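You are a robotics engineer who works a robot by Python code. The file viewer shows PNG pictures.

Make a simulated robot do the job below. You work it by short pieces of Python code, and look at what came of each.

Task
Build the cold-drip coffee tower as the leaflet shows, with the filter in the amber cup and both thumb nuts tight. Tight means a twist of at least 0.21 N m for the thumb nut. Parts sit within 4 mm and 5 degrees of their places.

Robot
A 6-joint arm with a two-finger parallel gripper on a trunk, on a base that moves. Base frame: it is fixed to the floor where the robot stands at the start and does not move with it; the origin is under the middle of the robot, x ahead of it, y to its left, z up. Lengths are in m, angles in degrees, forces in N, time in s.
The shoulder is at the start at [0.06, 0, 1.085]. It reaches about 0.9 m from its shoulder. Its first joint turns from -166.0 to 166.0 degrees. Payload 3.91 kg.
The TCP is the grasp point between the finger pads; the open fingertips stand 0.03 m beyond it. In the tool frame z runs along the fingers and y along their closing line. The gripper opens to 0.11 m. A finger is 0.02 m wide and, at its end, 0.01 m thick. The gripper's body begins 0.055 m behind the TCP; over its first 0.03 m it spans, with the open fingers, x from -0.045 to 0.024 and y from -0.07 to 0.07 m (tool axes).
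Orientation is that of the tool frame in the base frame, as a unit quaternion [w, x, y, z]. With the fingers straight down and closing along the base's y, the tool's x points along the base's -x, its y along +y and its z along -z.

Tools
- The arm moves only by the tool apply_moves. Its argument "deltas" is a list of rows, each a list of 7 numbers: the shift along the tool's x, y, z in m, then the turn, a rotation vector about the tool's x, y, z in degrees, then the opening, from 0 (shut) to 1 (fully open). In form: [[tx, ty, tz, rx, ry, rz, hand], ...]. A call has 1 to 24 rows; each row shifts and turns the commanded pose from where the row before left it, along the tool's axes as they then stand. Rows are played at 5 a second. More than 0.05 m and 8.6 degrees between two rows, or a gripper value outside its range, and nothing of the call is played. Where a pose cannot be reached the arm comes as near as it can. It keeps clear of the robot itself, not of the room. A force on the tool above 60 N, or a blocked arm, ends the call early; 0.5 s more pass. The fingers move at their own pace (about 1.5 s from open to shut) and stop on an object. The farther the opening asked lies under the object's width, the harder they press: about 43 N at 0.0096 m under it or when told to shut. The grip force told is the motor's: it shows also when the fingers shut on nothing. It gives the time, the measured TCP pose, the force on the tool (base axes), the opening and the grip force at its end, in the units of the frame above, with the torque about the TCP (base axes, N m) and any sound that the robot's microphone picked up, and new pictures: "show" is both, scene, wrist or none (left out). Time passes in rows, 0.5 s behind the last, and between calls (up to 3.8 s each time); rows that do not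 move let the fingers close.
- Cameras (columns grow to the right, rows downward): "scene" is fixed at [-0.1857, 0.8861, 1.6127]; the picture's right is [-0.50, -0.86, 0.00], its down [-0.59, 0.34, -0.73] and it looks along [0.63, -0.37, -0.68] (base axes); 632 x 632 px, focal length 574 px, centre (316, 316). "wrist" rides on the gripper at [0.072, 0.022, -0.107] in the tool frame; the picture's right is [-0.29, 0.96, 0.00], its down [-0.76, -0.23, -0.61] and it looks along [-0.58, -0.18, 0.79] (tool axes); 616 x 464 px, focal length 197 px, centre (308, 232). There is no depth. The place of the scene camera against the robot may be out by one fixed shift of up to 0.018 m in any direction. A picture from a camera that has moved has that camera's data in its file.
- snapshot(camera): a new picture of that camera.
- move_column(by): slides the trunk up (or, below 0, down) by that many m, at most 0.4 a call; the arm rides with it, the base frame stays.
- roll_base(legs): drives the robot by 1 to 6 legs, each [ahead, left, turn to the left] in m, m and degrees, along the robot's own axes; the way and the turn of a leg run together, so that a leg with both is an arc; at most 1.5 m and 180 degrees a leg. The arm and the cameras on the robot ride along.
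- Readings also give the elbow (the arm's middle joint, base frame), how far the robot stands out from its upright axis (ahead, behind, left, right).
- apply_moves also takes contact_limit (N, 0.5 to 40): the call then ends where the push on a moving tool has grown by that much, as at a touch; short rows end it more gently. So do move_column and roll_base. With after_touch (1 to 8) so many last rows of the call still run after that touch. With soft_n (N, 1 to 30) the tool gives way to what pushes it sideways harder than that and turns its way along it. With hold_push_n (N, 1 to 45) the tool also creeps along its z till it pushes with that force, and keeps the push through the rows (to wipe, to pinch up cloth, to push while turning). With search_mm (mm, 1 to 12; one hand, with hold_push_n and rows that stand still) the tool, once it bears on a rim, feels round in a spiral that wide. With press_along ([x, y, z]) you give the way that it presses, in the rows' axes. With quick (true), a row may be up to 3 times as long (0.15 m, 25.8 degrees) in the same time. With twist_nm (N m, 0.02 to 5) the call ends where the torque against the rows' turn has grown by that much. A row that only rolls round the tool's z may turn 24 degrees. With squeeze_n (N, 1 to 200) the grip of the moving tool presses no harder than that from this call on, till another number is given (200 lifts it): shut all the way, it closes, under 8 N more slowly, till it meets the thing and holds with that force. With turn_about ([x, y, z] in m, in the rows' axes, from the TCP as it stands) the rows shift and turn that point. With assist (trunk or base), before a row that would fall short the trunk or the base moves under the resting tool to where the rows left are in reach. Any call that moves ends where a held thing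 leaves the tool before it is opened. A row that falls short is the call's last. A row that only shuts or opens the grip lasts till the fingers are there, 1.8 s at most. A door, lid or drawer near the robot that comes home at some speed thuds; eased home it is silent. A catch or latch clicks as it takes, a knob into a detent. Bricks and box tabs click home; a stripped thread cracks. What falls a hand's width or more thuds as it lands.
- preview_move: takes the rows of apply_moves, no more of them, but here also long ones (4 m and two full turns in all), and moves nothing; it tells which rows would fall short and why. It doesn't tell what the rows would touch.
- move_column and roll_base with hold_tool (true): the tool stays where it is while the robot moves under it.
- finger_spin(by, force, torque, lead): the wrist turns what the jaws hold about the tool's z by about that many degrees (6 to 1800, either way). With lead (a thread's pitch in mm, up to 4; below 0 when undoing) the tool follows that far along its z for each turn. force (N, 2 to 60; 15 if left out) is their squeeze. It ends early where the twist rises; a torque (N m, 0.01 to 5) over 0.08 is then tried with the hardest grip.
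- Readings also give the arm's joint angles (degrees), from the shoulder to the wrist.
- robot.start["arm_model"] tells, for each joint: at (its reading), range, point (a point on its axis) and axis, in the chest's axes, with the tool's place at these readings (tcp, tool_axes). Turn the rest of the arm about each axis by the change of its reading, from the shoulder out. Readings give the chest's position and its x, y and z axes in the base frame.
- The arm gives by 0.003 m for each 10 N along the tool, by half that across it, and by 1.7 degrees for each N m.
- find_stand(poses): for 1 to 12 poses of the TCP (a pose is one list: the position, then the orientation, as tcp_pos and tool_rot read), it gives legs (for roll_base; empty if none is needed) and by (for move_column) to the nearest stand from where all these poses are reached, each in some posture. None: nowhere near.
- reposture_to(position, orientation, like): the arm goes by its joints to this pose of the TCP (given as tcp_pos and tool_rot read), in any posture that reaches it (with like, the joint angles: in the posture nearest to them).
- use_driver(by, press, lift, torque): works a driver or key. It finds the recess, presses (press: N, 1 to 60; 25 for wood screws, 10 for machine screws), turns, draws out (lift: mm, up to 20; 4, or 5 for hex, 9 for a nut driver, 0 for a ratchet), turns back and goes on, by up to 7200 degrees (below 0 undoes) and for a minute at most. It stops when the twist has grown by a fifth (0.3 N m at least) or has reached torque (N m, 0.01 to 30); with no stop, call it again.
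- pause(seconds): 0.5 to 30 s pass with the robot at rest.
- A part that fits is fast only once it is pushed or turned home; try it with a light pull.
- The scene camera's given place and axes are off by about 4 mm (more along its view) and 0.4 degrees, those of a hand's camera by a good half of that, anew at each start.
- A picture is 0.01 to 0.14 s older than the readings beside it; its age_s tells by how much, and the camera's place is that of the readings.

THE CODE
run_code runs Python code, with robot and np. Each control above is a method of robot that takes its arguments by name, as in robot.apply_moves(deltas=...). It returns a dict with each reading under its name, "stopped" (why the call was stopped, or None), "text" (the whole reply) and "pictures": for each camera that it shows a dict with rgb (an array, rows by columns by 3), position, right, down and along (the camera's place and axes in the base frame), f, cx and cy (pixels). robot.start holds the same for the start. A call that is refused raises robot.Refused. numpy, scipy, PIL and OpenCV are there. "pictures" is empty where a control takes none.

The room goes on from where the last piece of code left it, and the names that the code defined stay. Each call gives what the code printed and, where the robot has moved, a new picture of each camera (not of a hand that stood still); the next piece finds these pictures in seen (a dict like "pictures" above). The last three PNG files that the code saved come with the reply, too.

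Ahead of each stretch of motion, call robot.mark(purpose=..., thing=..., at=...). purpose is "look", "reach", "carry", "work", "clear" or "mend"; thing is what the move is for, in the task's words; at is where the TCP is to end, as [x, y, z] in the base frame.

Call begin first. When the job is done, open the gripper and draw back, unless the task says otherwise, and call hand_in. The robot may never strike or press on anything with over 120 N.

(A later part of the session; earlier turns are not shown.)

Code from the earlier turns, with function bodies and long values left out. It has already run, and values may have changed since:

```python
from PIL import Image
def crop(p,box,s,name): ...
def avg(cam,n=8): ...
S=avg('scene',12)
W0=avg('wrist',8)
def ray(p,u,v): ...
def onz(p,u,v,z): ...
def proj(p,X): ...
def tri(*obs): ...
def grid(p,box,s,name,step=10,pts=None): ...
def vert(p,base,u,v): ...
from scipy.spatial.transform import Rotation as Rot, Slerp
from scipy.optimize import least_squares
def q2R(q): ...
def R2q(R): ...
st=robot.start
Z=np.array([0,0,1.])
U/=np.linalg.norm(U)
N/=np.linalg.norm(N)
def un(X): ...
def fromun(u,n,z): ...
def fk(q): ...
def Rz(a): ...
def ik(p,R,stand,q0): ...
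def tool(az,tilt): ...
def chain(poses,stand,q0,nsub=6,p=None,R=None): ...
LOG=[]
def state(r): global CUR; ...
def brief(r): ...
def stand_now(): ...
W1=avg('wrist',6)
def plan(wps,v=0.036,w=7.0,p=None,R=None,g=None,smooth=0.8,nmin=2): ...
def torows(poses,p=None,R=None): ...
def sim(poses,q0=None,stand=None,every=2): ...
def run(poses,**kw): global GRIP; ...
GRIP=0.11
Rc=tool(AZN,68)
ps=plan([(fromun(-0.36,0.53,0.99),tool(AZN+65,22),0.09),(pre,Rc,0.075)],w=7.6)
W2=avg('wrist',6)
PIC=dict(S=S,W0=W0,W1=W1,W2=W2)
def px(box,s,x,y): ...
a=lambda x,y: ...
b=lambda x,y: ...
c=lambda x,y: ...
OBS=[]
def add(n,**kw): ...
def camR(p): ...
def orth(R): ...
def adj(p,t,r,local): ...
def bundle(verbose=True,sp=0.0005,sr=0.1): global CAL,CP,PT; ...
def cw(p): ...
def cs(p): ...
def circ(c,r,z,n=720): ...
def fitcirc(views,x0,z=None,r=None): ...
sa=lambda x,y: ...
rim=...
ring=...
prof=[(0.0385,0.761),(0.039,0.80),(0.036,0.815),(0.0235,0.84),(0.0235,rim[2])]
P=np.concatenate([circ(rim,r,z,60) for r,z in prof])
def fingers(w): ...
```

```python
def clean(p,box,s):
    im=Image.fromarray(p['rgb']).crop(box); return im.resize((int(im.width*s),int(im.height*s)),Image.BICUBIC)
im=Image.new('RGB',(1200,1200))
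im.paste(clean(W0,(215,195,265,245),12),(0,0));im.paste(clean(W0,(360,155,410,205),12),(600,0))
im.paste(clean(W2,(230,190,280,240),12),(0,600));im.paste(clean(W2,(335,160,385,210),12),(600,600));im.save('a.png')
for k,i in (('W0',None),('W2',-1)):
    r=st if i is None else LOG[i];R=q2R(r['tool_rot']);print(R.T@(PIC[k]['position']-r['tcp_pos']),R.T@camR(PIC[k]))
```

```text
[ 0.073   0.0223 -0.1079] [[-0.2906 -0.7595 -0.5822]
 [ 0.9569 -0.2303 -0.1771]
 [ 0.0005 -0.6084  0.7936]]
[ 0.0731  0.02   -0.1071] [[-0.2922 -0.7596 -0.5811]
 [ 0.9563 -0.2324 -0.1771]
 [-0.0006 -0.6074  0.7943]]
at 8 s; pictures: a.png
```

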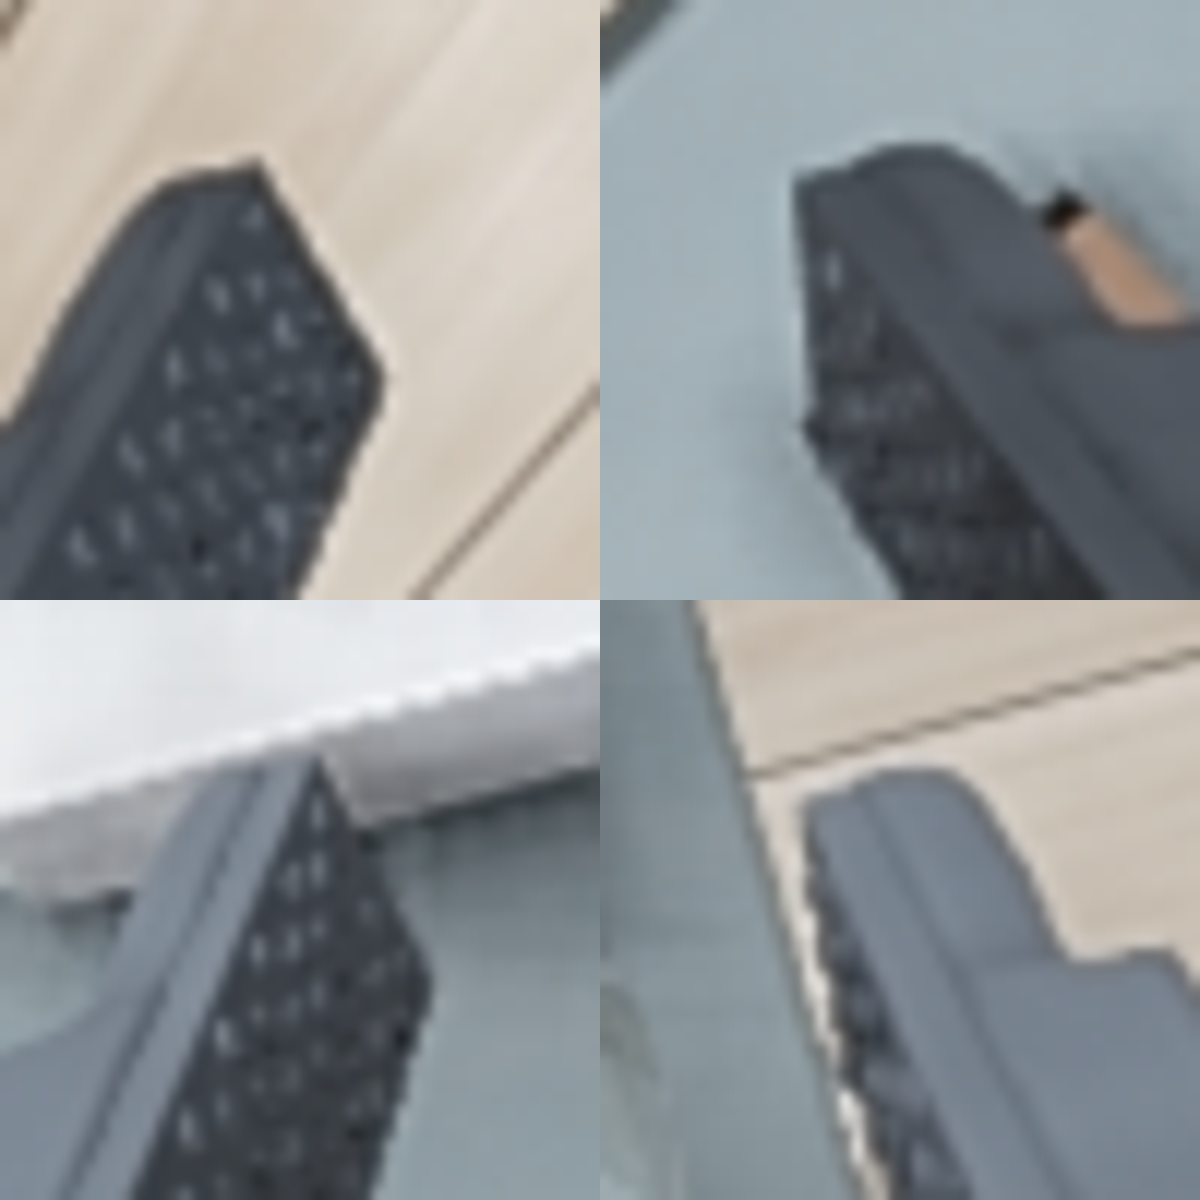

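```python
a17=np.radians(17.0);t37=np.radians(37.46)
rgt=np.array([-np.sin(a17),np.cos(a17),0]);alg=np.array([-np.sin(t37)*np.cos(a17),-np.sin(t37)*np.sin(a17),np.cos(t37)])
RM=np.stack([rgt,np.cross(alg,rgt),alg],1);TM=np.array([0.0722,0.0221,-0.1072])
CT=dict(position=TM,right=RM[:,0],down=RM[:,1],along=RM[:,2],f=197.2,cx=308.,cy=232.)
FOBS=[(0.11,-1,1,236.67,208.1),(0.11,-1,-1,247.25,226.5),(0.11,1,1,376.1,170.0),(0.11,1,-1,376.7,190.7),(0.0748,-1,1,256.67,202.7),(0.0748,-1,-1,266.25,221.25),(0.0748,1,1,351.9,176.8)]
def bundle(verbose=True,sp=0.0004,sr=0.08,show=None):
    global CAL,PT,CP,FP
    names=sorted({o[0] for o in OBS});pics=[k for k in PIC if k!='S']
    X0=[tri(*[(PIC[o[1]],o[2],o[3]) for o in OBS if o[0]==n])[0] for n in names]
    def cams(x):
        C={'S':adj(S,x[:3],x[3:6],False)}
        for i,k in enumerate(pics): C[k]=adj(adj(PIC[k],x[6:9],x[9:12],True),x[15+6*i:18+6*i],x[18+6*i:21+6*i],False)
        return C
    m=15+6*len(pics)
    sig=np.r_[[0.01]*3,[np.radians(.4)]*3,[0.002]*3,[np.radians(.25)]*3,[0.001,0.001,0.0007],([sp]*3+[np.radians(sr)]*3)*len(pics)]
    def f(x):
        C=cams(x);X=x[m:].reshape(-1,3);ct=adj(CT,x[6:9],x[9:12],True)
        ff=[(proj(ct,[sx*(0.01+x[12]),sy*(w/2+x[13]),0.03+x[14]])-(u,v))/0.3 for w,sy,sx,u,v in FOBS]
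        return np.r_[np.concatenate([(proj(C[o[1]],X[names.index(o[0])])-o[2:4])/0.3 for o in OBS]),np.concatenate(ff),x[:m]/sig]
    r=least_squares(f,np.r_[np.zeros(m),np.ravel(X0)],loss='soft_l1',f_scale=2,x_scale=0.01)
    x=r.x;CAL=x[:12];FP=x[12:15];CP=cams(x);PT=dict(zip(names,x[m:].reshape(-1,3)))
    cov=np.sqrt(np.diag(np.linalg.inv(r.jac.T@r.jac)))
    print('scene',x[:3]*1000,np.degrees(x[3:6]),'wrist',x[6:9]*1000,np.degrees(x[9:12]),'sd',cov[6:9]*1000,'finger',FP*1000)
    e=r.fun[:2*len(OBS)].reshape(-1,2)*0.3;print('rms',np.sqrt((e**2).mean()),[(o[0],o[1],ee.round(1)) for o,ee in zip(OBS,e) if np.abs(ee).max()>0.7])
    print('finger res',(r.fun[2*len(OBS):2*len(OBS)+2*len(FOBS)]*0.3).round(1))
    if verbose:
        for i,k in enumerate(pics): print(k,(x[15+6*i:18+6*i]*1000).round(2),np.degrees(x[18+6*i:21+6*i]).round(2))
        for i,n in enumerate(names):
            if show is None or n in show: print(n,PT[n],un(PT[n]),(cov[m+3*i:m+3*i+3]*1000).round(1))
bundle(show=['D1','D2','D3','M1','M1b','M2','collA','collB','L2','nut1'])
def toolfrom(p):
    R=orth(camR(p))@RM.T;return p['position']-R@TM,R
for k in ('W0','W1','W2'):
    p,R=toolfrom(PIC[k]);print(k,p,Rot.from_matrix(R).as_quat())
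print(ps[-1][0],Rot.from_matrix(ps[-1][1]).as_quat())
for i in range(3):
    r=robot.snapshot(camera='wrist');print(r['pictures']['wrist']['position'],r.get('tcp_pos'),r.get('chest position'))
def refit1():
    global rim,ring
    rim=fitcirc([(CP['W2'],[a(*q) for q in [(850,617),(905,635),(945,690),(935,760),(880,808),(800,832),(720,820),(683,775),(690,710),(740,655)]]),(CP['S'],[sa(*q) for q in [(735,702),(790,715),(803,740),(790,763),(750,772),(700,760),(680,735),(692,712)]])],[0.74,-0.05,0.85,0.023])
    ring=fitcirc([(CP['W2'],[a(*q) for q in [(660,494),(740,510),(770,570),(745,640),(680,708),(560,742),(480,715),(458,655),(490,580),(570,520)]]),(CP['W1'],[c(*q) for q in [(290,948),(220,972),(194,1030),(220,1083),(295,1107),(355,1093),(350,962)]]),(CP['S'],[sa(*q) for q in [(345,831),(420,846),(461,900),(430,945),(355,960),(250,923),(229,885),(255,850)]])],[0.81,0.07,0.787,0.043])
refit1()
```

```text
scene [-1.4144  0.6876 -4.9096] [ 0.2813 -0.132  -0.2256] wrist [ 1.6297  1.3008 -1.1857] [-0.0561  0.1784 -0.2636] sd [0.2767 0.5343 1.1886] finger [-0.895   0.5194 -0.1186]
rms 0.16401196769444193 []
finger res [ 0.2  0.3  0.1 -0.7 -0.1 -0.2  1.3  1.4 -0.1  0.2 -0.2 -0.2 -0.5 -0.2]
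W0 [-0.03  0.22 -0.04] [0.05 0.03 0.05]
W1 [ 0.09 -0.17  0.09] [-0.02 -0.02 -0.08]
W2 [-0.06 -0.05 -0.04] [-0.04 -0.    0.09]
D1 [0.5997 0.1995 0.7719] [-0.1712  0.6083  0.7719] [0.8 0.8 1.1]
D2 [0.6556 0.2374 0.7721] [-0.1712  0.6759  0.7721] [0.8 0.9 1.2]
D3 [0.7124 0.2754 0.7726] [-0.1716  0.7442  0.7726] [1.  1.2 1.3]
L2 [0.5273 0.4165 0.7718] [0.0491 0.6701 0.7718] [1.  1.5 1.4]
M1 [0.702  0.1134 0.7875] [-0.2999  0.6448  0.7875] [0.8 0.8 1.1]
M1b [0.7029 0.1128 0.7646] [-0.3009  0.6452  0.7646] [0.8 0.8 1.1]
M2 [ 0.8016 -0.0367  0.785 ] [-0.48    0.6431  0.785 ] [1.  0.7 1.2]
collA [0.7673 0.1304 0.8975] [-0.3224  0.7084  0.8975] [0.9 1.  1. ]
collB [0.8417 0.0168 0.898 ] [-0.4582  0.7062  0.898 ] [1.1 0.9 1. ]
nut1 [0.656  0.3516 0.7747] [-0.0769  0.7403  0.7747] [0.9 1.2 1.3]
W0 [0.4561 0.057  1.0345] [ 0.      1.     -0.0003  0.0001]
W1 [0.6106 0.1651 1.0343] [-0.0018  1.     -0.0004 -0.0013]
W2 [ 0.6698 -0.1057  0.9065] [ 0.7921  0.2419  0.5356 -0.1648]
[ 0.6702 -0.108   0.9075] [ 0.7926  0.2432  0.5346 -0.164 ]
[ 0.6221 -0.1648  1.0134] None None
[ 0.6221 -0.1648  1.0134] None None
[ 0.6221 -0.1648  1.0134] None None
circle [ 0.738  -0.0462  0.8542  0.0228] un [-0.4522  0.585   0.8542] rms 0.36
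circle [0.8044 0.074  0.7914 0.0429] un [-0.39    0.7074  0.7914] rms 0.27
at 8 s; pictures: none, as the robot has not moved
```

```python
def state(r,cam=True):
    global CUR
    p,R=np.array(r['tcp_pos']),q2R(r['tool_rot']);pr,Rr=p,R
    if cam:
        w=robot.snapshot(camera='wrist')['pictures']['wrist'];p,R=toolfrom(w)
    CUR=dict(p=p,R=R,pr=pr,Rr=Rr,q=np.array(r['joint angles']),w=r['gripper_width'],r=r)
    LOG.append({k:v for k,v in r.items() if k!='pictures'})
    return r
def run(poses,**kw):
    global GRIP
    rows=torows(poses)
    for i in range(0,len(rows),24):
        r=state(robot.apply_moves(deltas=rows[i:i+24],**kw));brief(r)
        if r['stopped']: print(r['text']);break
    GRIP=poses[-1][2]
    for k in ('sound','sounds','heard'):
        if k in r: print(k,r[k])
    print('cam tcp',CUR['p'],'err mm',((CUR['p']-poses[-1][0])*1000).round(1),'deg',Rot.from_matrix(CUR['R']@poses[-1][1].T).as_rotvec(degrees=True).round(2),'| reading err',((CUR['pr']-poses[-1][0])*1000).round(1))
    return r
def grip(g,**kw):
    global GRIP
    r=state(robot.apply_moves(deltas=[[0,0,0,0,0,0,g/0.11]],**kw));GRIP=g;brief(r);print('cam tcp',CUR['p']);return r
state(CUR['r'])
CF=np.array([0.7383,-0.0460,0.8505])
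robot.mark(purpose='reach',thing='carafe',at=CF.tolist())
ps=plan([(CF-Rc[:,2]*0.04,Rc,0.07),(CF,Rc,0.07)],v=0.02)
run(ps)
W3=avg('wrist',4)
r=grip(0,squeeze_n=20);print(r['text'])
W4=avg('wrist',4)
grid(cw(W3),(215,130,415,330),5,'a.png',pts=proj(cw(W3),circ(rim,rim[3],rim[2],40)))
grid(cw(W4),(160,20,415,290),4.5,'b.png',pts=proj(cw(W4),np.r_[circ(rim,rim[3],rim[2],40),circ(ring,ring[3],ring[2],40)]))
```

```text
t 9.9 stop None tcp [0.7385, -0.0474, 0.8491] rot [-0.166, 0.794, 0.246, 0.531] F [-0.1, -0.4, -0.3] T [0.04, 0.02, 0.0] w 0.0701 g 0.0 q [35.7, 69.0, 0.0, 84.7, 97.4, 61.4, 28.4]
cam tcp [ 0.7383 -0.0481  0.8499] err mm [-0.  -2.1 -0.6] deg [-0.18  0.26  0.43] | reading err [ 0.2 -1.4 -1.4]
t 11.6 stop None tcp [0.7386, -0.0471, 0.8493] rot [-0.163, 0.794, 0.245, 0.532] F [0.0, 0.1, 2.8] T [-0.03, 0.1, -0.03] w 0.0474 g 17.0 q [35.7, 69.0, 0.0, 84.8, 97.6, 61.3, 28.2]
cam tcp [ 0.7384 -0.0472  0.8504]
time_s: 11.6
tcp_pos: [0.7386, -0.0471, 0.8493]
tool_rot: [-0.163, 0.794, 0.245, 0.532]
force: [0.0, 0.1, 2.8]
mean force: [0.44, 0.04, 0.97]
ft_torque: [-0.03, 0.1, -0.03]
gripper_width: 0.0474
grasp_force: 17.0
joint angles: [35.7, 69.0, 0.0, 84.8, 97.6, 61.3, 28.2]
elbow: [0.4811, -0.0845, 1.2417]
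joints allow a turn about the tool's z of: [140.0, -200.0]
trunk travel left (down, up): [-0.525, 0.065]
robot x, y, heading: [0.1515, 0.1097, 0.1]
stands out: [0.628, 0.296, 0.296, 0.329]
chest position: [0.1545, 0.107, 1.0842]
chest axes: [[1.0, 0.0016, -0.0008], [-0.0016, 1.0, 0.0002], [0.0008, -0.0002, 1.0]]
at 12 s; pictures: scene, wrist, a.png, b.png
```

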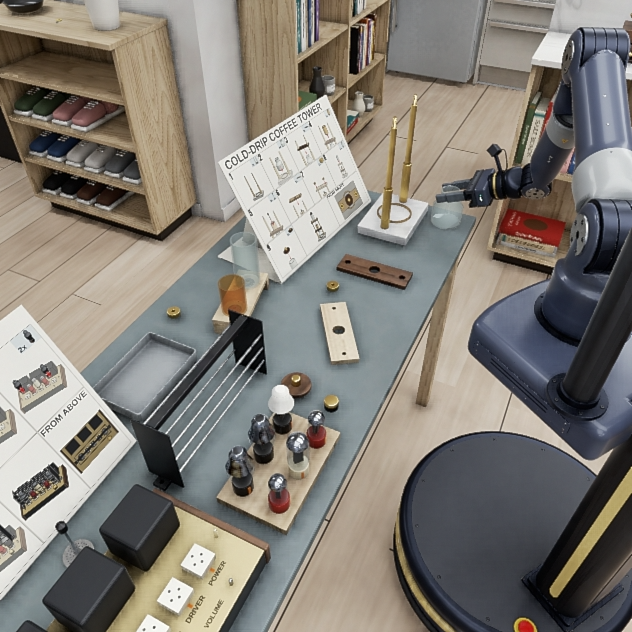

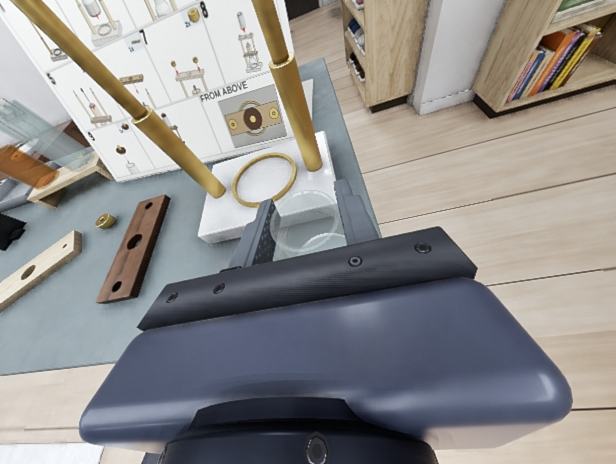

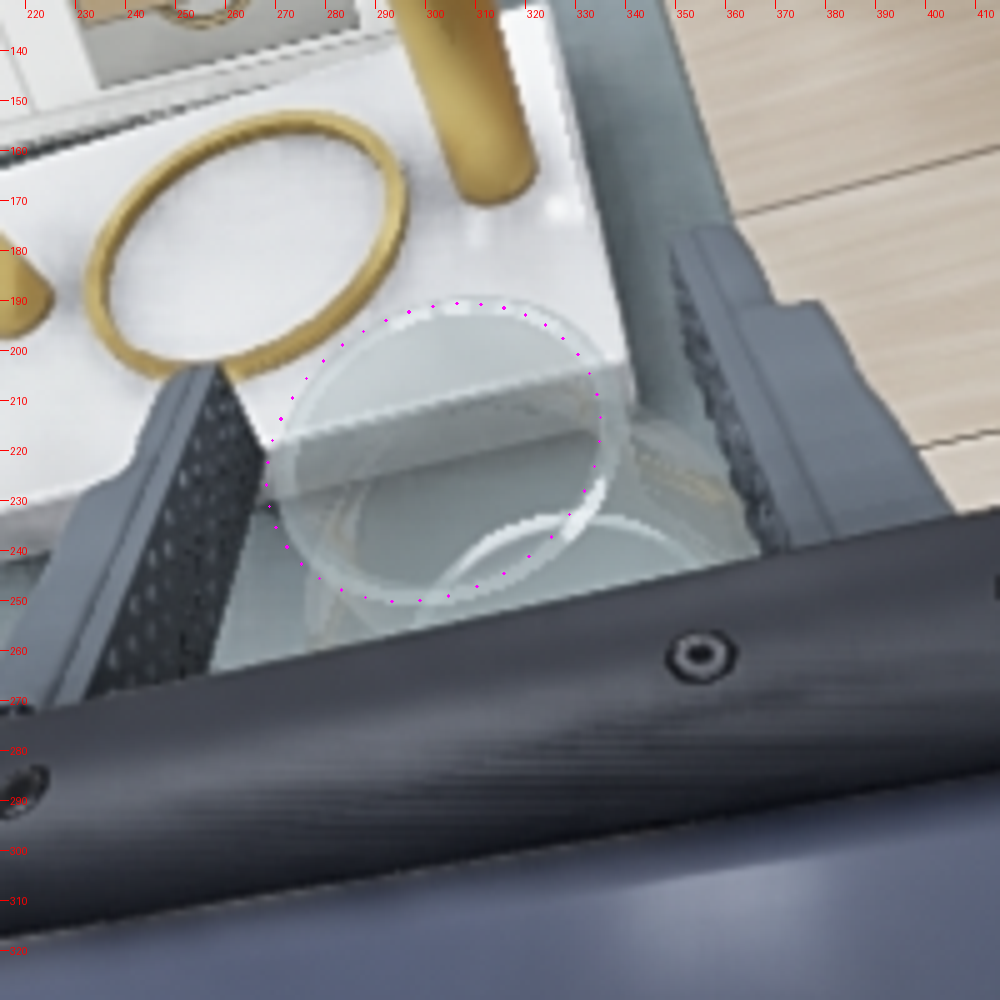

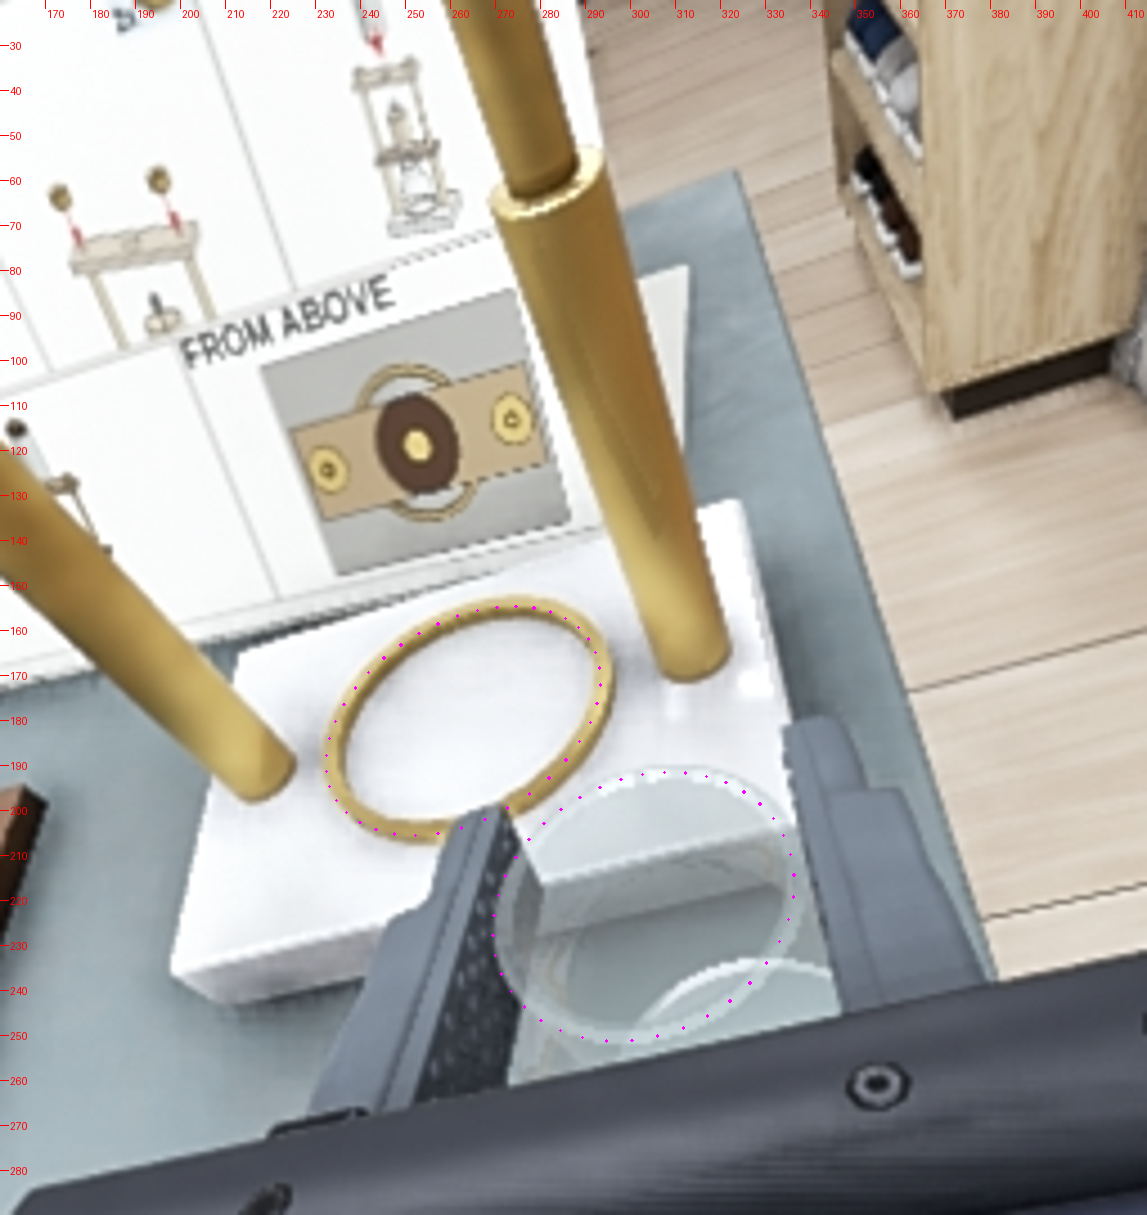

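```python
EST=dict(p=(CUR['p']+CUR['pr'])/2,R=Rot.from_matrix([CUR['R'],CUR['Rr']]).mean().as_matrix())
def state(r,pred=None,wt=0.45):
    """pose estimate: mean of the TCP reading and the camera's pose, blended with the commanded pose"""
    global CUR
    pr,Rr=np.array(r['tcp_pos']),q2R(r['tool_rot'])
    w=robot.snapshot(camera='wrist')['pictures']['wrist'];pc,Rc_=toolfrom(w)
    p=(pr+pc)/2;R=Rot.from_matrix([Rr,Rc_]).mean().as_matrix();pm=p.copy()
    if pred is not None and np.linalg.norm(pred[0]-p)<0.003:
        p=p*(1-wt)+pred[0]*wt;R=Rot.from_matrix([R,pred[1]]).mean(weights=[1-wt,wt]).as_matrix()
    CUR=dict(p=p,R=R,pm=pm,pr=pr,pc=pc,q=np.array(r['joint angles']),w=r['gripper_width'],r=r)
    LOG.append({k:v for k,v in r.items() if k!='pictures'})
    return r
def extra(r):
    for l in r['text'].split('\n'):
        if not l.startswith(('time_s','tcp_pos','tool_rot','force','ft_torque','gripper_width','grasp_force','joint angles','elbow','joints allow','trunk travel','robot x','stands out','chest')): print('  >',l)
def run(poses,**kw):
    global GRIP
    rows=torows(poses)
    for i in range(0,len(rows),24):
        r=robot.apply_moves(deltas=rows[i:i+24],**kw);brief(r);extra(r)
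        if r['stopped']: break
    state(r,None if r['stopped'] else poses[-1][:2])
    GRIP=poses[-1][2]
    print('est',CUR['p'],'un',un(CUR['p']),'meas err mm',((CUR['pm']-poses[-1][0])*1000).round(1),'deg',Rot.from_matrix(CUR['R']@poses[-1][1].T).as_rotvec(degrees=True).round(2))
    return r
def grip(g,**kw):
    global GRIP
    r=robot.apply_moves(deltas=[[0,0,0,0,0,0,g/0.11]],**kw);state(r,(CUR['p'],CUR['R']));GRIP=g;brief(r);extra(r);print('est',CUR['p']);return r
def look(n=4):
    """wrist picture, with the camera placed by the pose estimate and the fitted mount"""
    p=avg('wrist',n);R=CUR['R']@RM;p['position']=CUR['p']+CUR['R']@TM;p['right'],p['down'],p['along']=R.T;return p
CUR['p'],CUR['R']=EST['p'],EST['R']
pg=CUR['p'].copy();Rg=CUR['R'].copy()
dl=np.r_[ring[:2]-rim[:2],0]-0.0008*U
over=pg+dl+Z*0.039
robot.mark(purpose='carry',thing='carafe',at=(pg+dl+Z*0.025).tolist())
ps=plan([(pg+Z*0.035+U*0.008,Rg,0),(pg+Z*0.048+U*(dl@U)+N*0.045,Rg,0),(over+Z*0.004,Rg,0),(over,Rg,0)],v=0.022)
run(ps)
W5=look();S5=avg('scene',4)
grid(cw(W5),(190,100,415,290),5.5,'a.png',pts=proj(cw(W5),np.r_[circ(rim[:2]+dl[:2],rim[3],rim[2]+0.039,40),circ(ring,ring[3],ring[2],40)]))
grid(cs(S5),(350,150,450,250),10,'b.png',pts=proj(cs(S5),circ(ring,0.0385,0.8,40)))
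```

```text
t 13.6 stop stopped in row 8: the held thing left the tool; the commanded pose is now the measured one tcp [0.7516, 0.0307, 0.8991] rot [-0.166, 0.793, 0.245, 0.532] F [0.8, 0.1, -0.6] T [-0.01, -0.01, 0.0] w 0.0218 g 0.0 q [25.9, 60.2, 0.0, 93.8, 107.2, 57.3, 26.9]
  > stopped in row 8: the held thing left the tool; the commanded pose is now the measured one
est [0.7517 0.0307 0.8983] un [-0.3962  0.6395  0.8983] meas err mm [-53.7 -41.6   9.5] deg [ 0.18 -0.02  0.01]
at 14 s; pictures: scene, wrist, a.png, b.png
```

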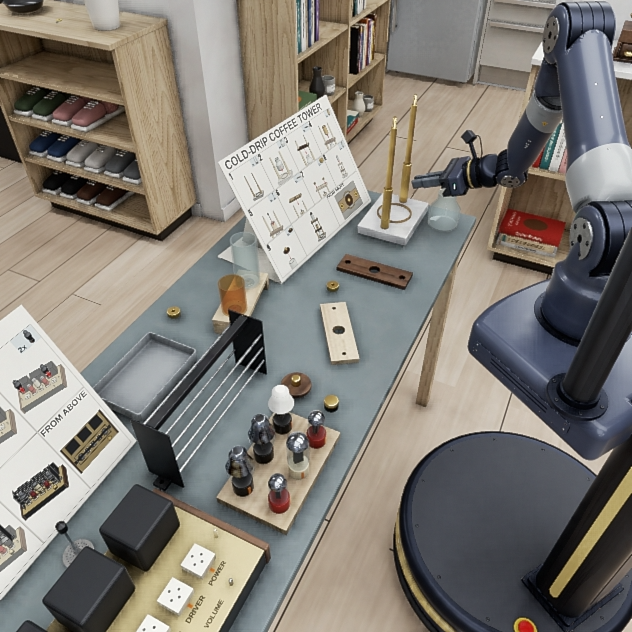

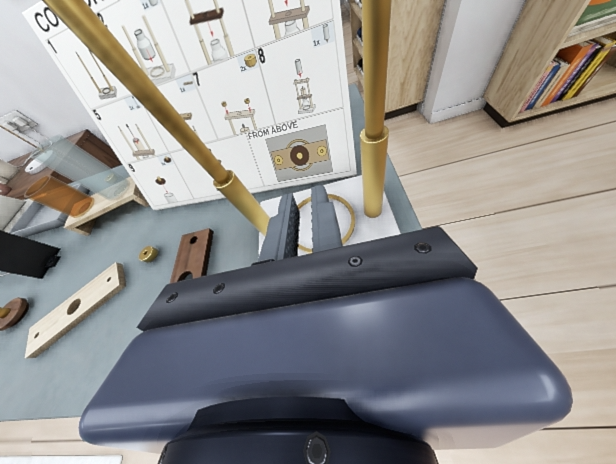

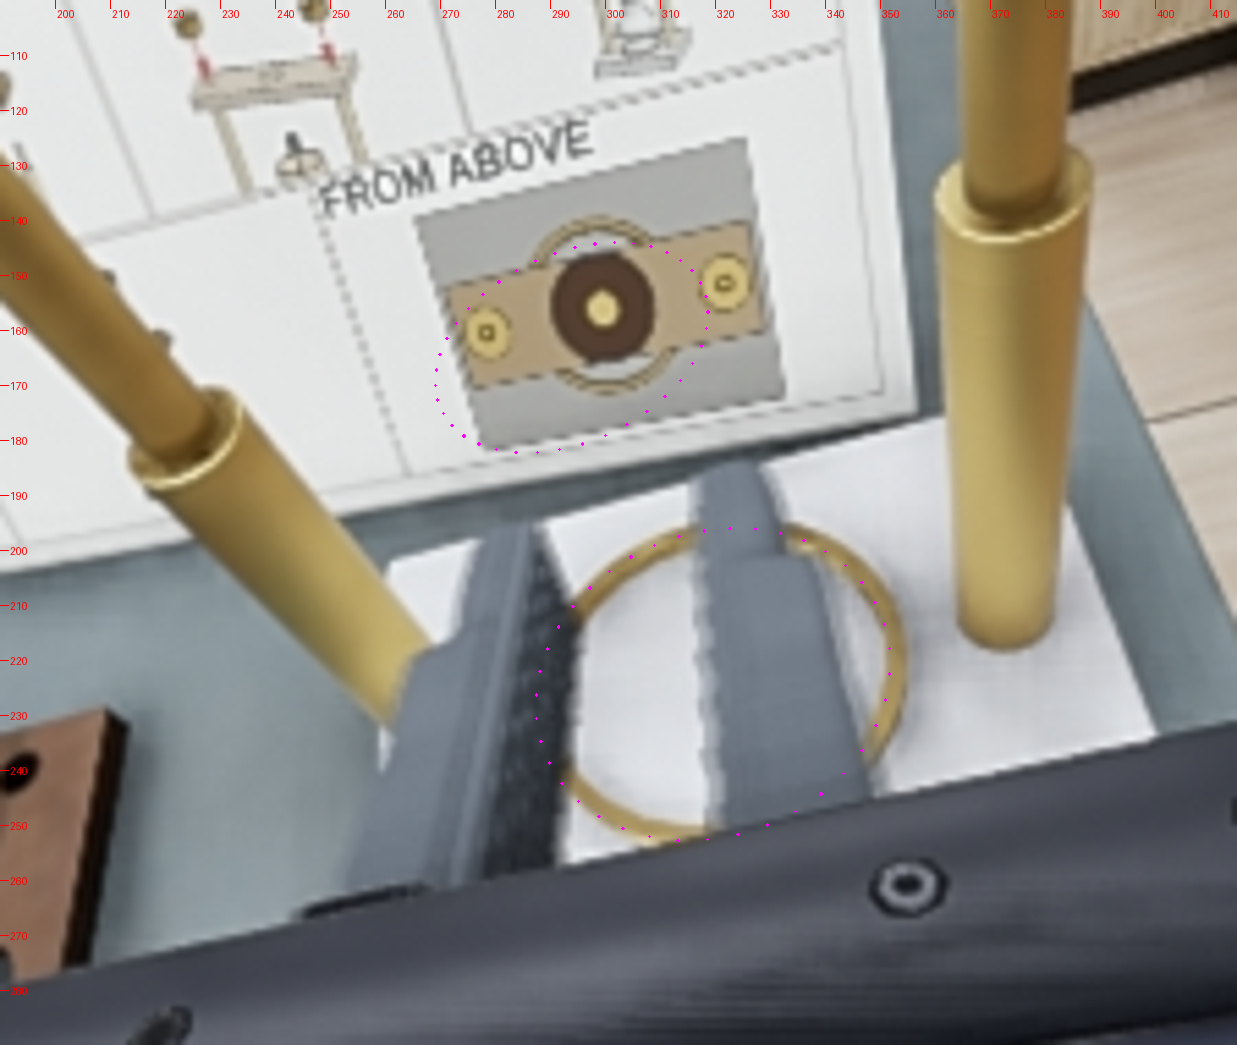

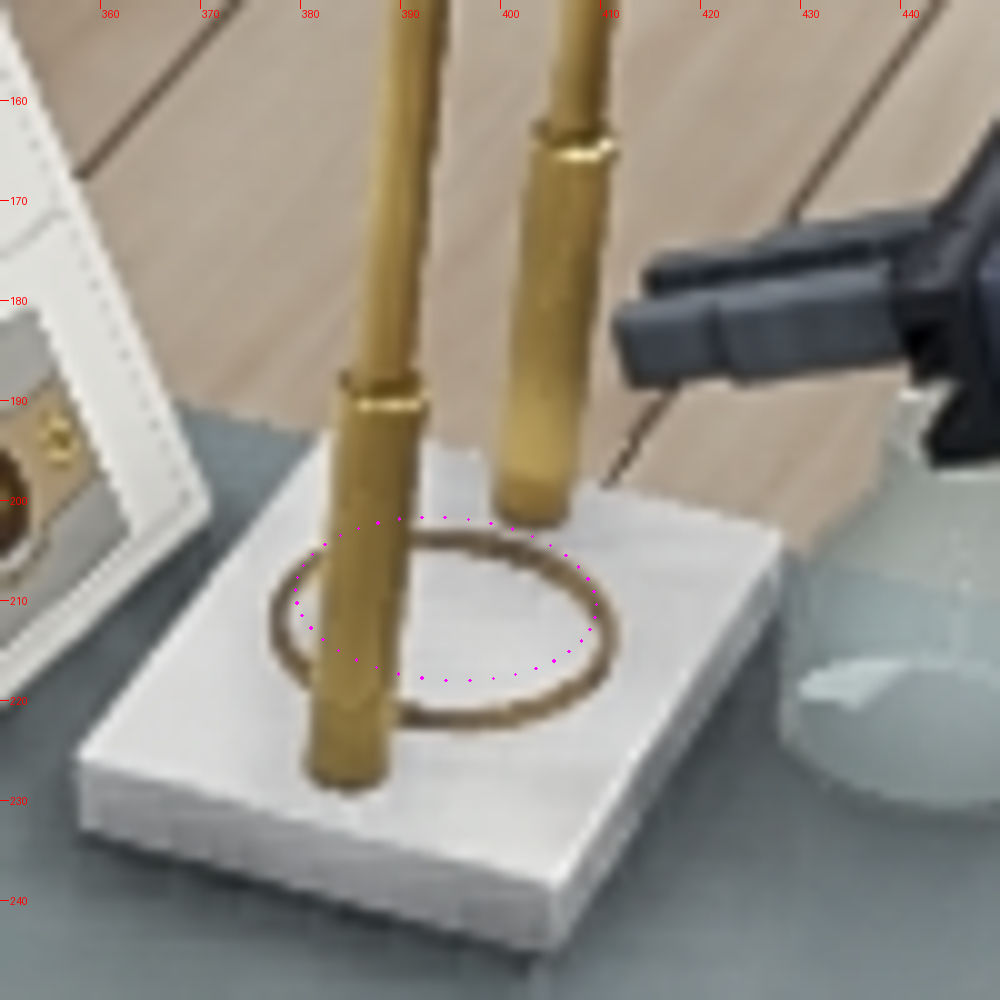

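```python
def enh(p,box,s,lo=1,hi=99,pts=None,name='a.png'):
    A=p['rgb'][box[1]:box[3],box[0]:box[2]].astype(float)
    l,h=np.percentile(A,lo,axis=(0,1)),np.percentile(A,hi,axis=(0,1))
    q=dict(p);B=p['rgb'].astype(float);q['rgb']=np.clip((B-l)/(h-l)*255,0,255).astype(np.uint8);grid(q,box,s,name,pts=pts)
enh(S,(422,178,472,236),18,name='a.png')
grid(W5,(120,0,200,90),12,'b.png')
enh(W4,(255,175,365,265),10,lo=25,name='c.png')
```

```text
at 14 s; pictures: a.png, b.png, c.png
```

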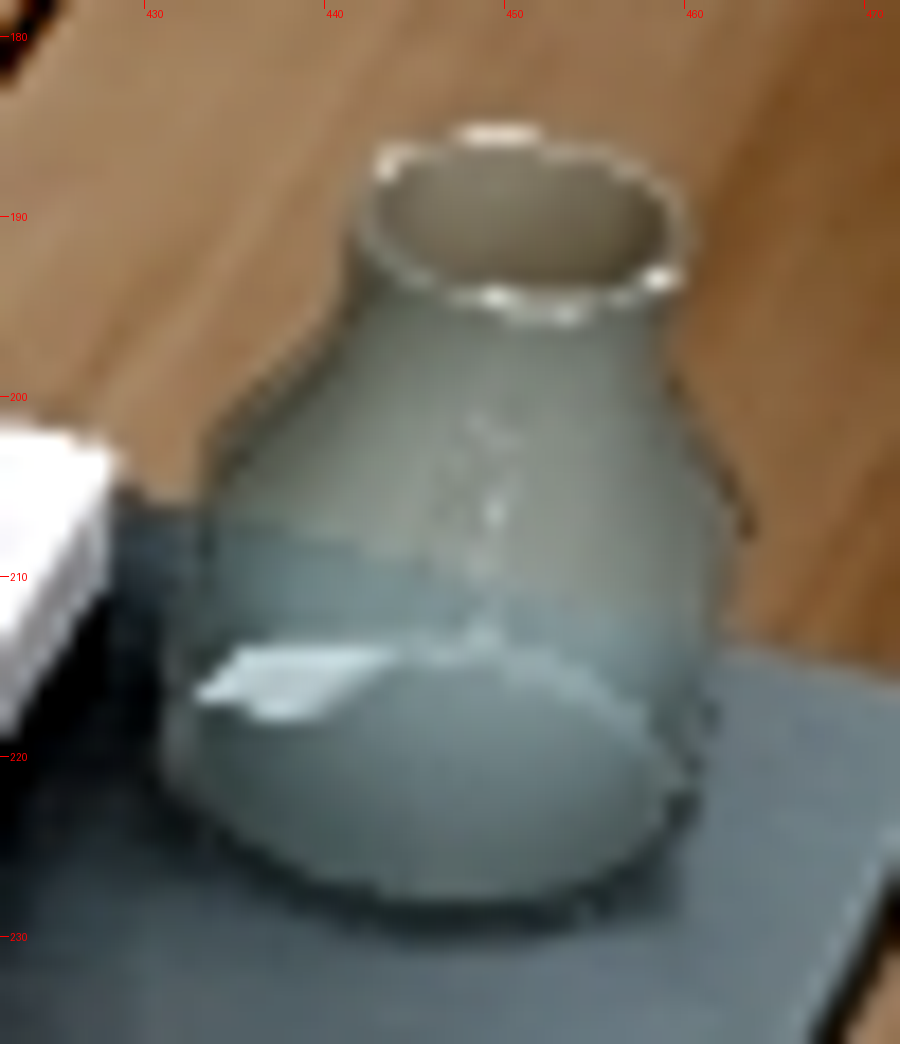

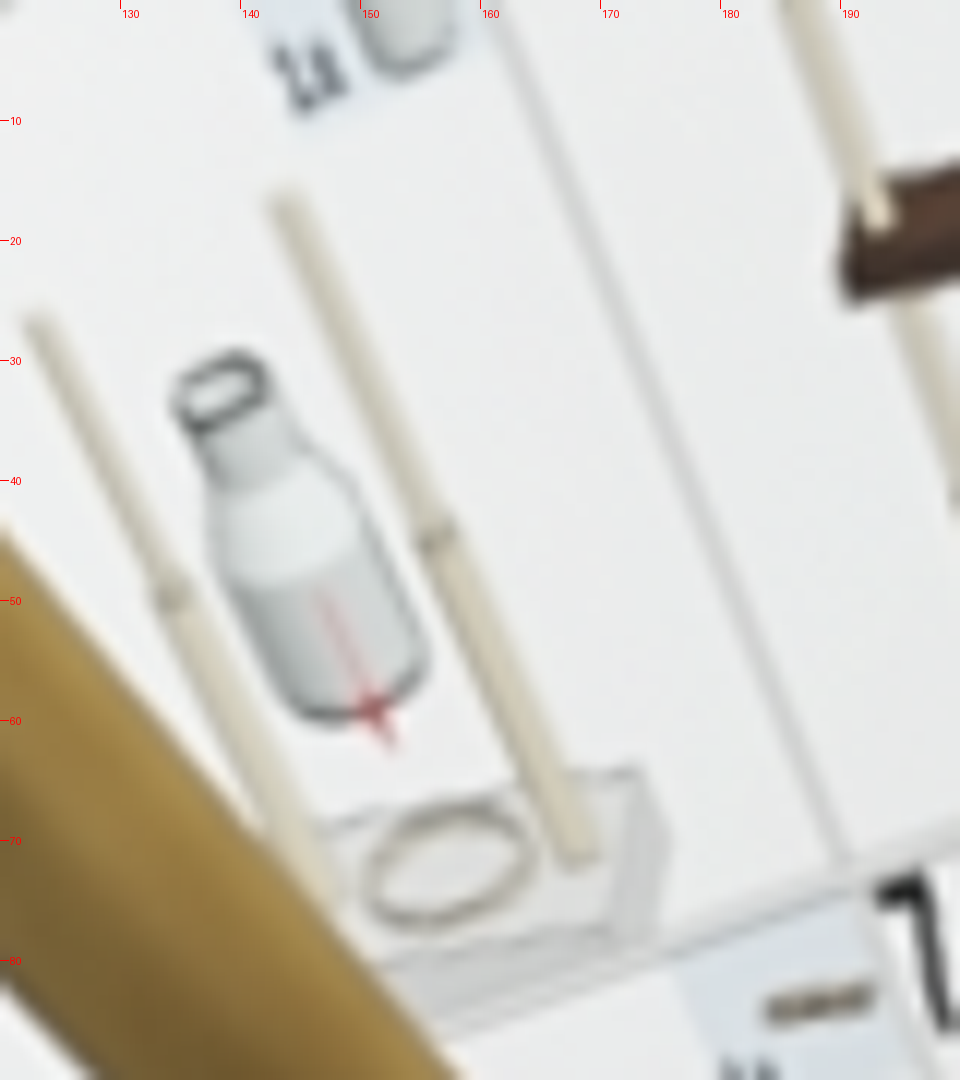

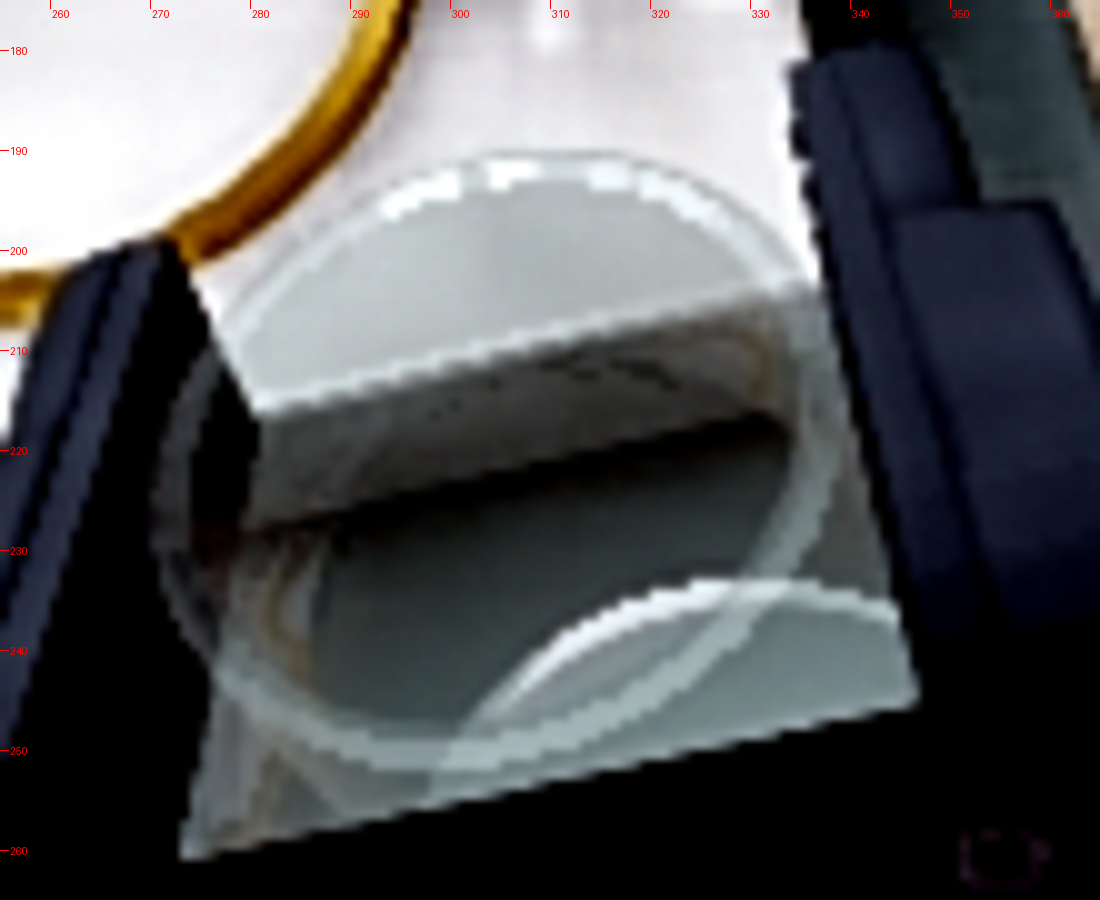

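```python
CF=fromun(-0.443,0.584,0.793)
G=CF-Rc[:,2]*0.018
pre=G-Rc[:,2]*0.06+Z*0.01
robot.mark(purpose='mend',thing='carafe',at=G.tolist())
GRIP=0.03
ps=plan([(fromun(-0.415,0.53,0.915),Rc,0.085),(pre+Z*0.025-N*0.01,Rc,0.102),(pre,Rc,0.102)],v=0.028)
sim(ps,every=3)
run(ps,squeeze_n=35)
W6=look();S6=avg('scene',6)
enh(W6,(225,130,385,270),7,lo=15,name='a.png',pts=proj(cw(W6),np.r_[circ(CF,rim[3],rim[2],24),circ(CF,0.0351,0.764,24)]))
enh(S6,(418,178,478,238),14,name='b.png',pts=proj(cs(S6),np.r_[circ(CF,rim[3],rim[2],24),circ(CF,0.038,0.762,24)]))
```

```text
0 [-0.398  0.631  0.9  ] [ 27.  60.   0.  94. 106.  58.  27.] step 1 
3 [-0.409  0.563  0.91 ] [36. 58.  0. 98. 98. 62. 26.] step 4 
6 [-0.432  0.513  0.878] [44. 63.  0. 95. 92. 65. 24.] step 3 
9 [-0.443  0.512  0.832] [44. 70.  0. 90. 93. 65. 22.] step 1 
t 16.8 stop None tcp [0.6722, -0.079, 0.831] rot [-0.165, 0.792, 0.243, 0.535] F [1.3, -0.1, 0.4] T [0.01, -0.03, 0.04] w 0.1023 g 0.0 q [44.5, 70.5, 0.0, 89.8, 93.0, 65.6, 21.3]
est [ 0.672  -0.0788  0.8315] un [-0.4422  0.5121  0.8315] meas err mm [-0.2  1.7 -1.3] deg [ 0.04 -0.04  0.05]
at 17 s; pictures: scene, wrist, a.png, b.png
```

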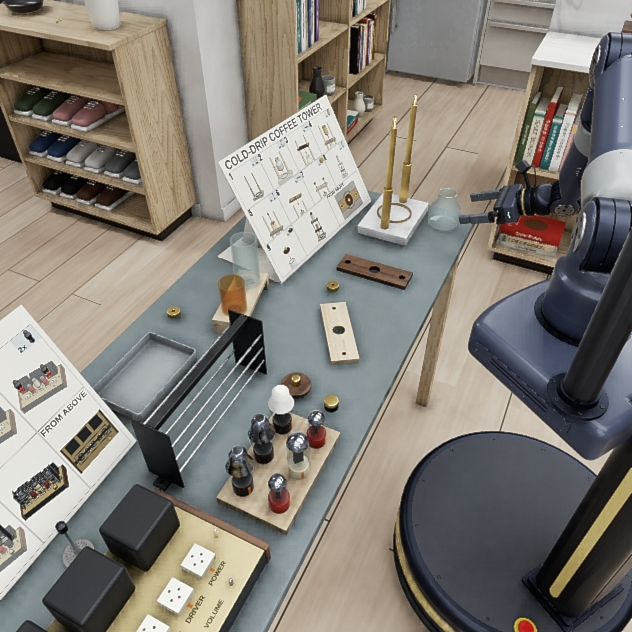

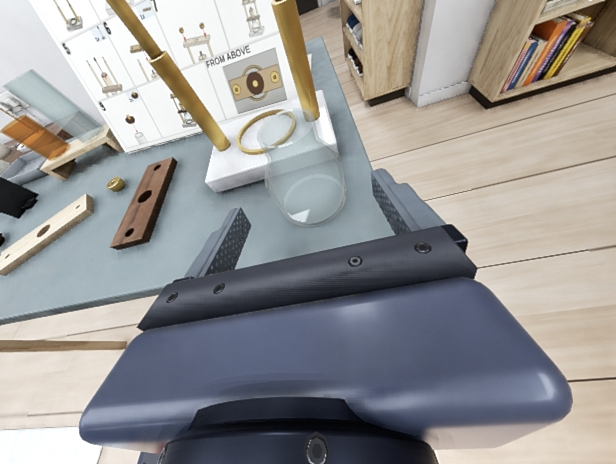

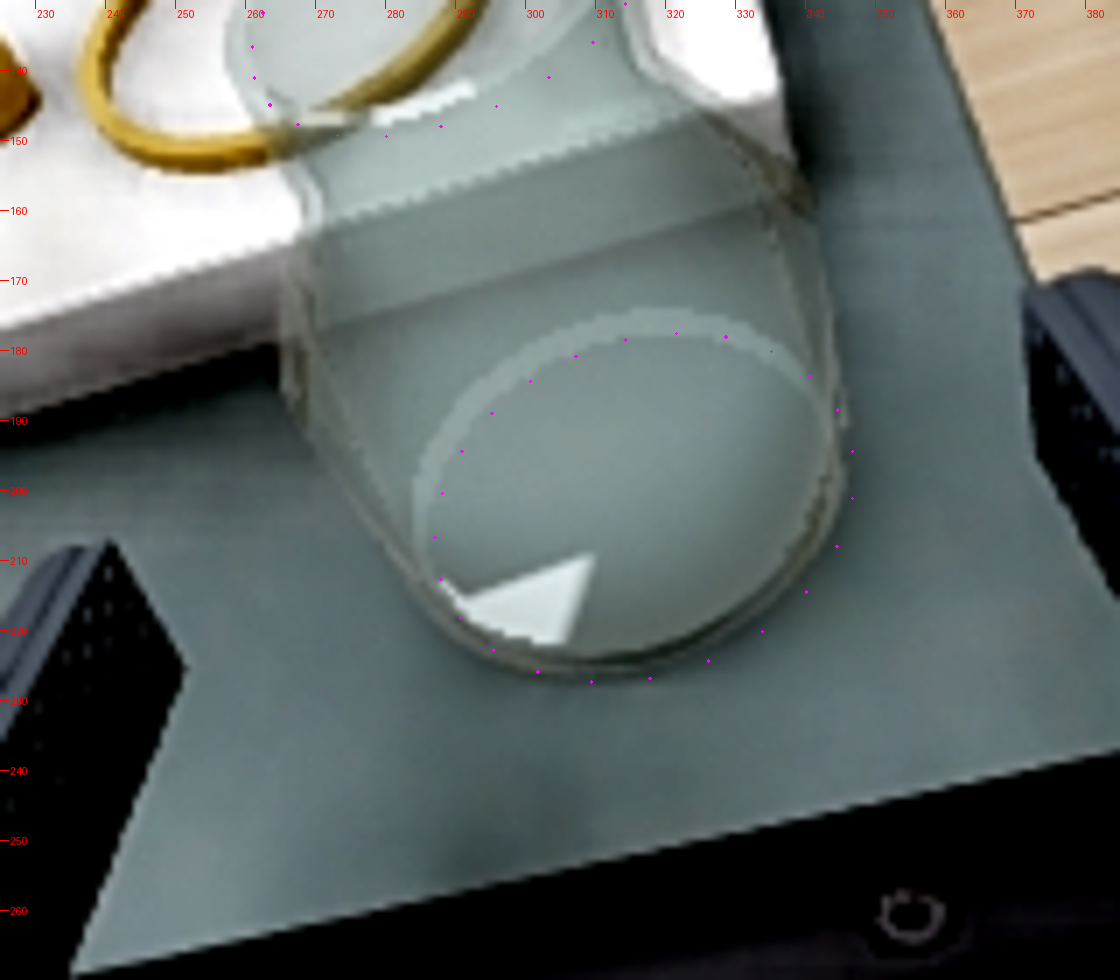

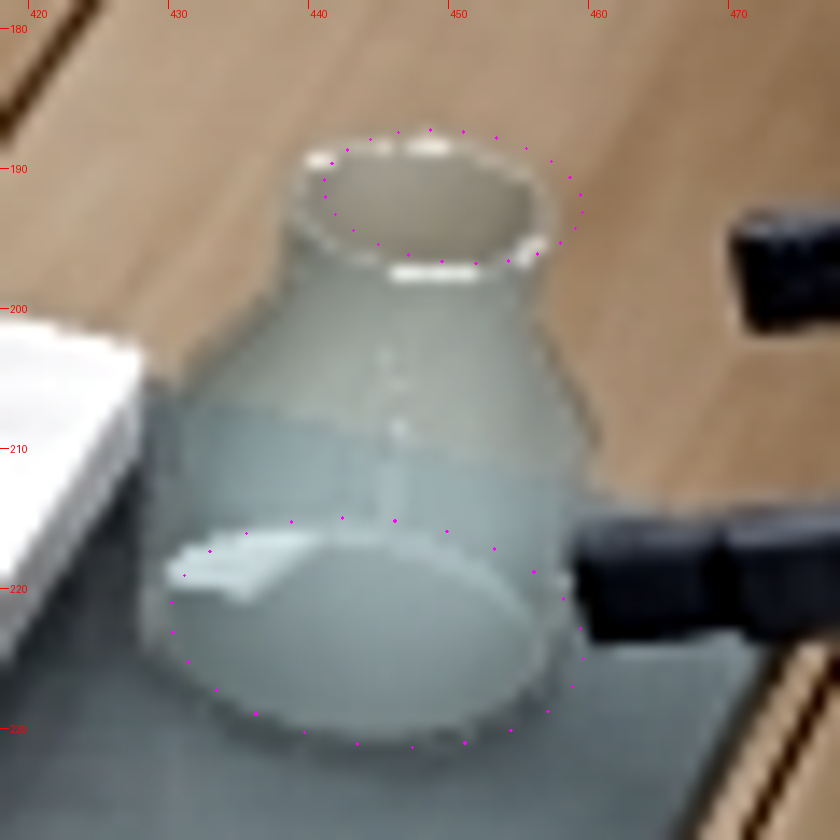

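```python
e6=lambda x,y:px((225,130),7,x,y);s6=lambda x,y:px((418,178),14,x,y)
rim2=fitcirc([(cw(W6),[e6(*q) for q in [(235,50),(260,100),(320,120),(420,105),(520,62),(580,10)]]),(cs(S6),[s6(*q) for q in [(425,147),(500,168),(545,210),(530,250),(440,273),(350,258),(297,210),(320,162)]])],[0.73,-0.04,0.854,0.0225])
bot2=fitcirc([(cw(W6),[e6(*q) for q in [(660,320),(760,345),(822,410),(830,480),(790,570),(700,640),(600,660),(500,640),(440,580),(422,510),(455,430),(540,355)]])],[0.73,-0.04,0.766,0.035],z=0.7655)
CF=np.r_[(rim2[:2]+bot2[:2])/2,0.7925]
G=CF-Rc[:,2]*0.018
robot.mark(purpose='mend',thing='carafe',at=G.tolist())
ps=plan([(G-Rc[:,2]*0.03,Rc,0.1),(G,Rc,0.096)],v=0.018)
run(ps)
r=grip(0,squeeze_n=35)
W7=look()
enh(W7,(205,100,405,280),6,lo=10,name='a.png',pts=proj(cw(W7),np.r_[circ(CF,0.0222,rim[2],24),circ(ring,ring[3],ring[2],24)]))
```

```text
circle [ 0.7344 -0.0334  0.8528  0.0222] un [-0.4396  0.5893  0.8528] rms 0.26
circle [ 0.7332 -0.0359  0.7655  0.0344] un [-0.441   0.5868  0.7655] rms 0.28
t 18.7 stop None tcp [0.7191, -0.0447, 0.7989] rot [-0.164, 0.791, 0.244, 0.536] F [-1.3, 0.3, -0.6] T [-0.04, 0.01, -0.04] w 0.0958 g 0.0 q [36.8, 76.0, 0.0, 83.9, 100.2, 63.0, 21.1]
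est [ 0.72   -0.0443  0.7992] un [-0.4405  0.5712  0.7992] meas err mm [-0.1 -0.6 -0.1] deg [-0.01 -0.16  0.06]
t 19.9 stop None tcp [0.7206, -0.0448, 0.7986] rot [-0.164, 0.792, 0.244, 0.536] F [0.7, -0.6, 2.6] T [-0.01, -0.02, 0.01] w 0.0755 g 32.3 q [36.7, 76.0, 0.0, 83.9, 100.2, 63.0, 21.3]
  > mean force: [0.54, -0.25, 1.19]
est [ 0.7198 -0.0444  0.7992]
at 20 s; pictures: scene, wrist, a.png
```

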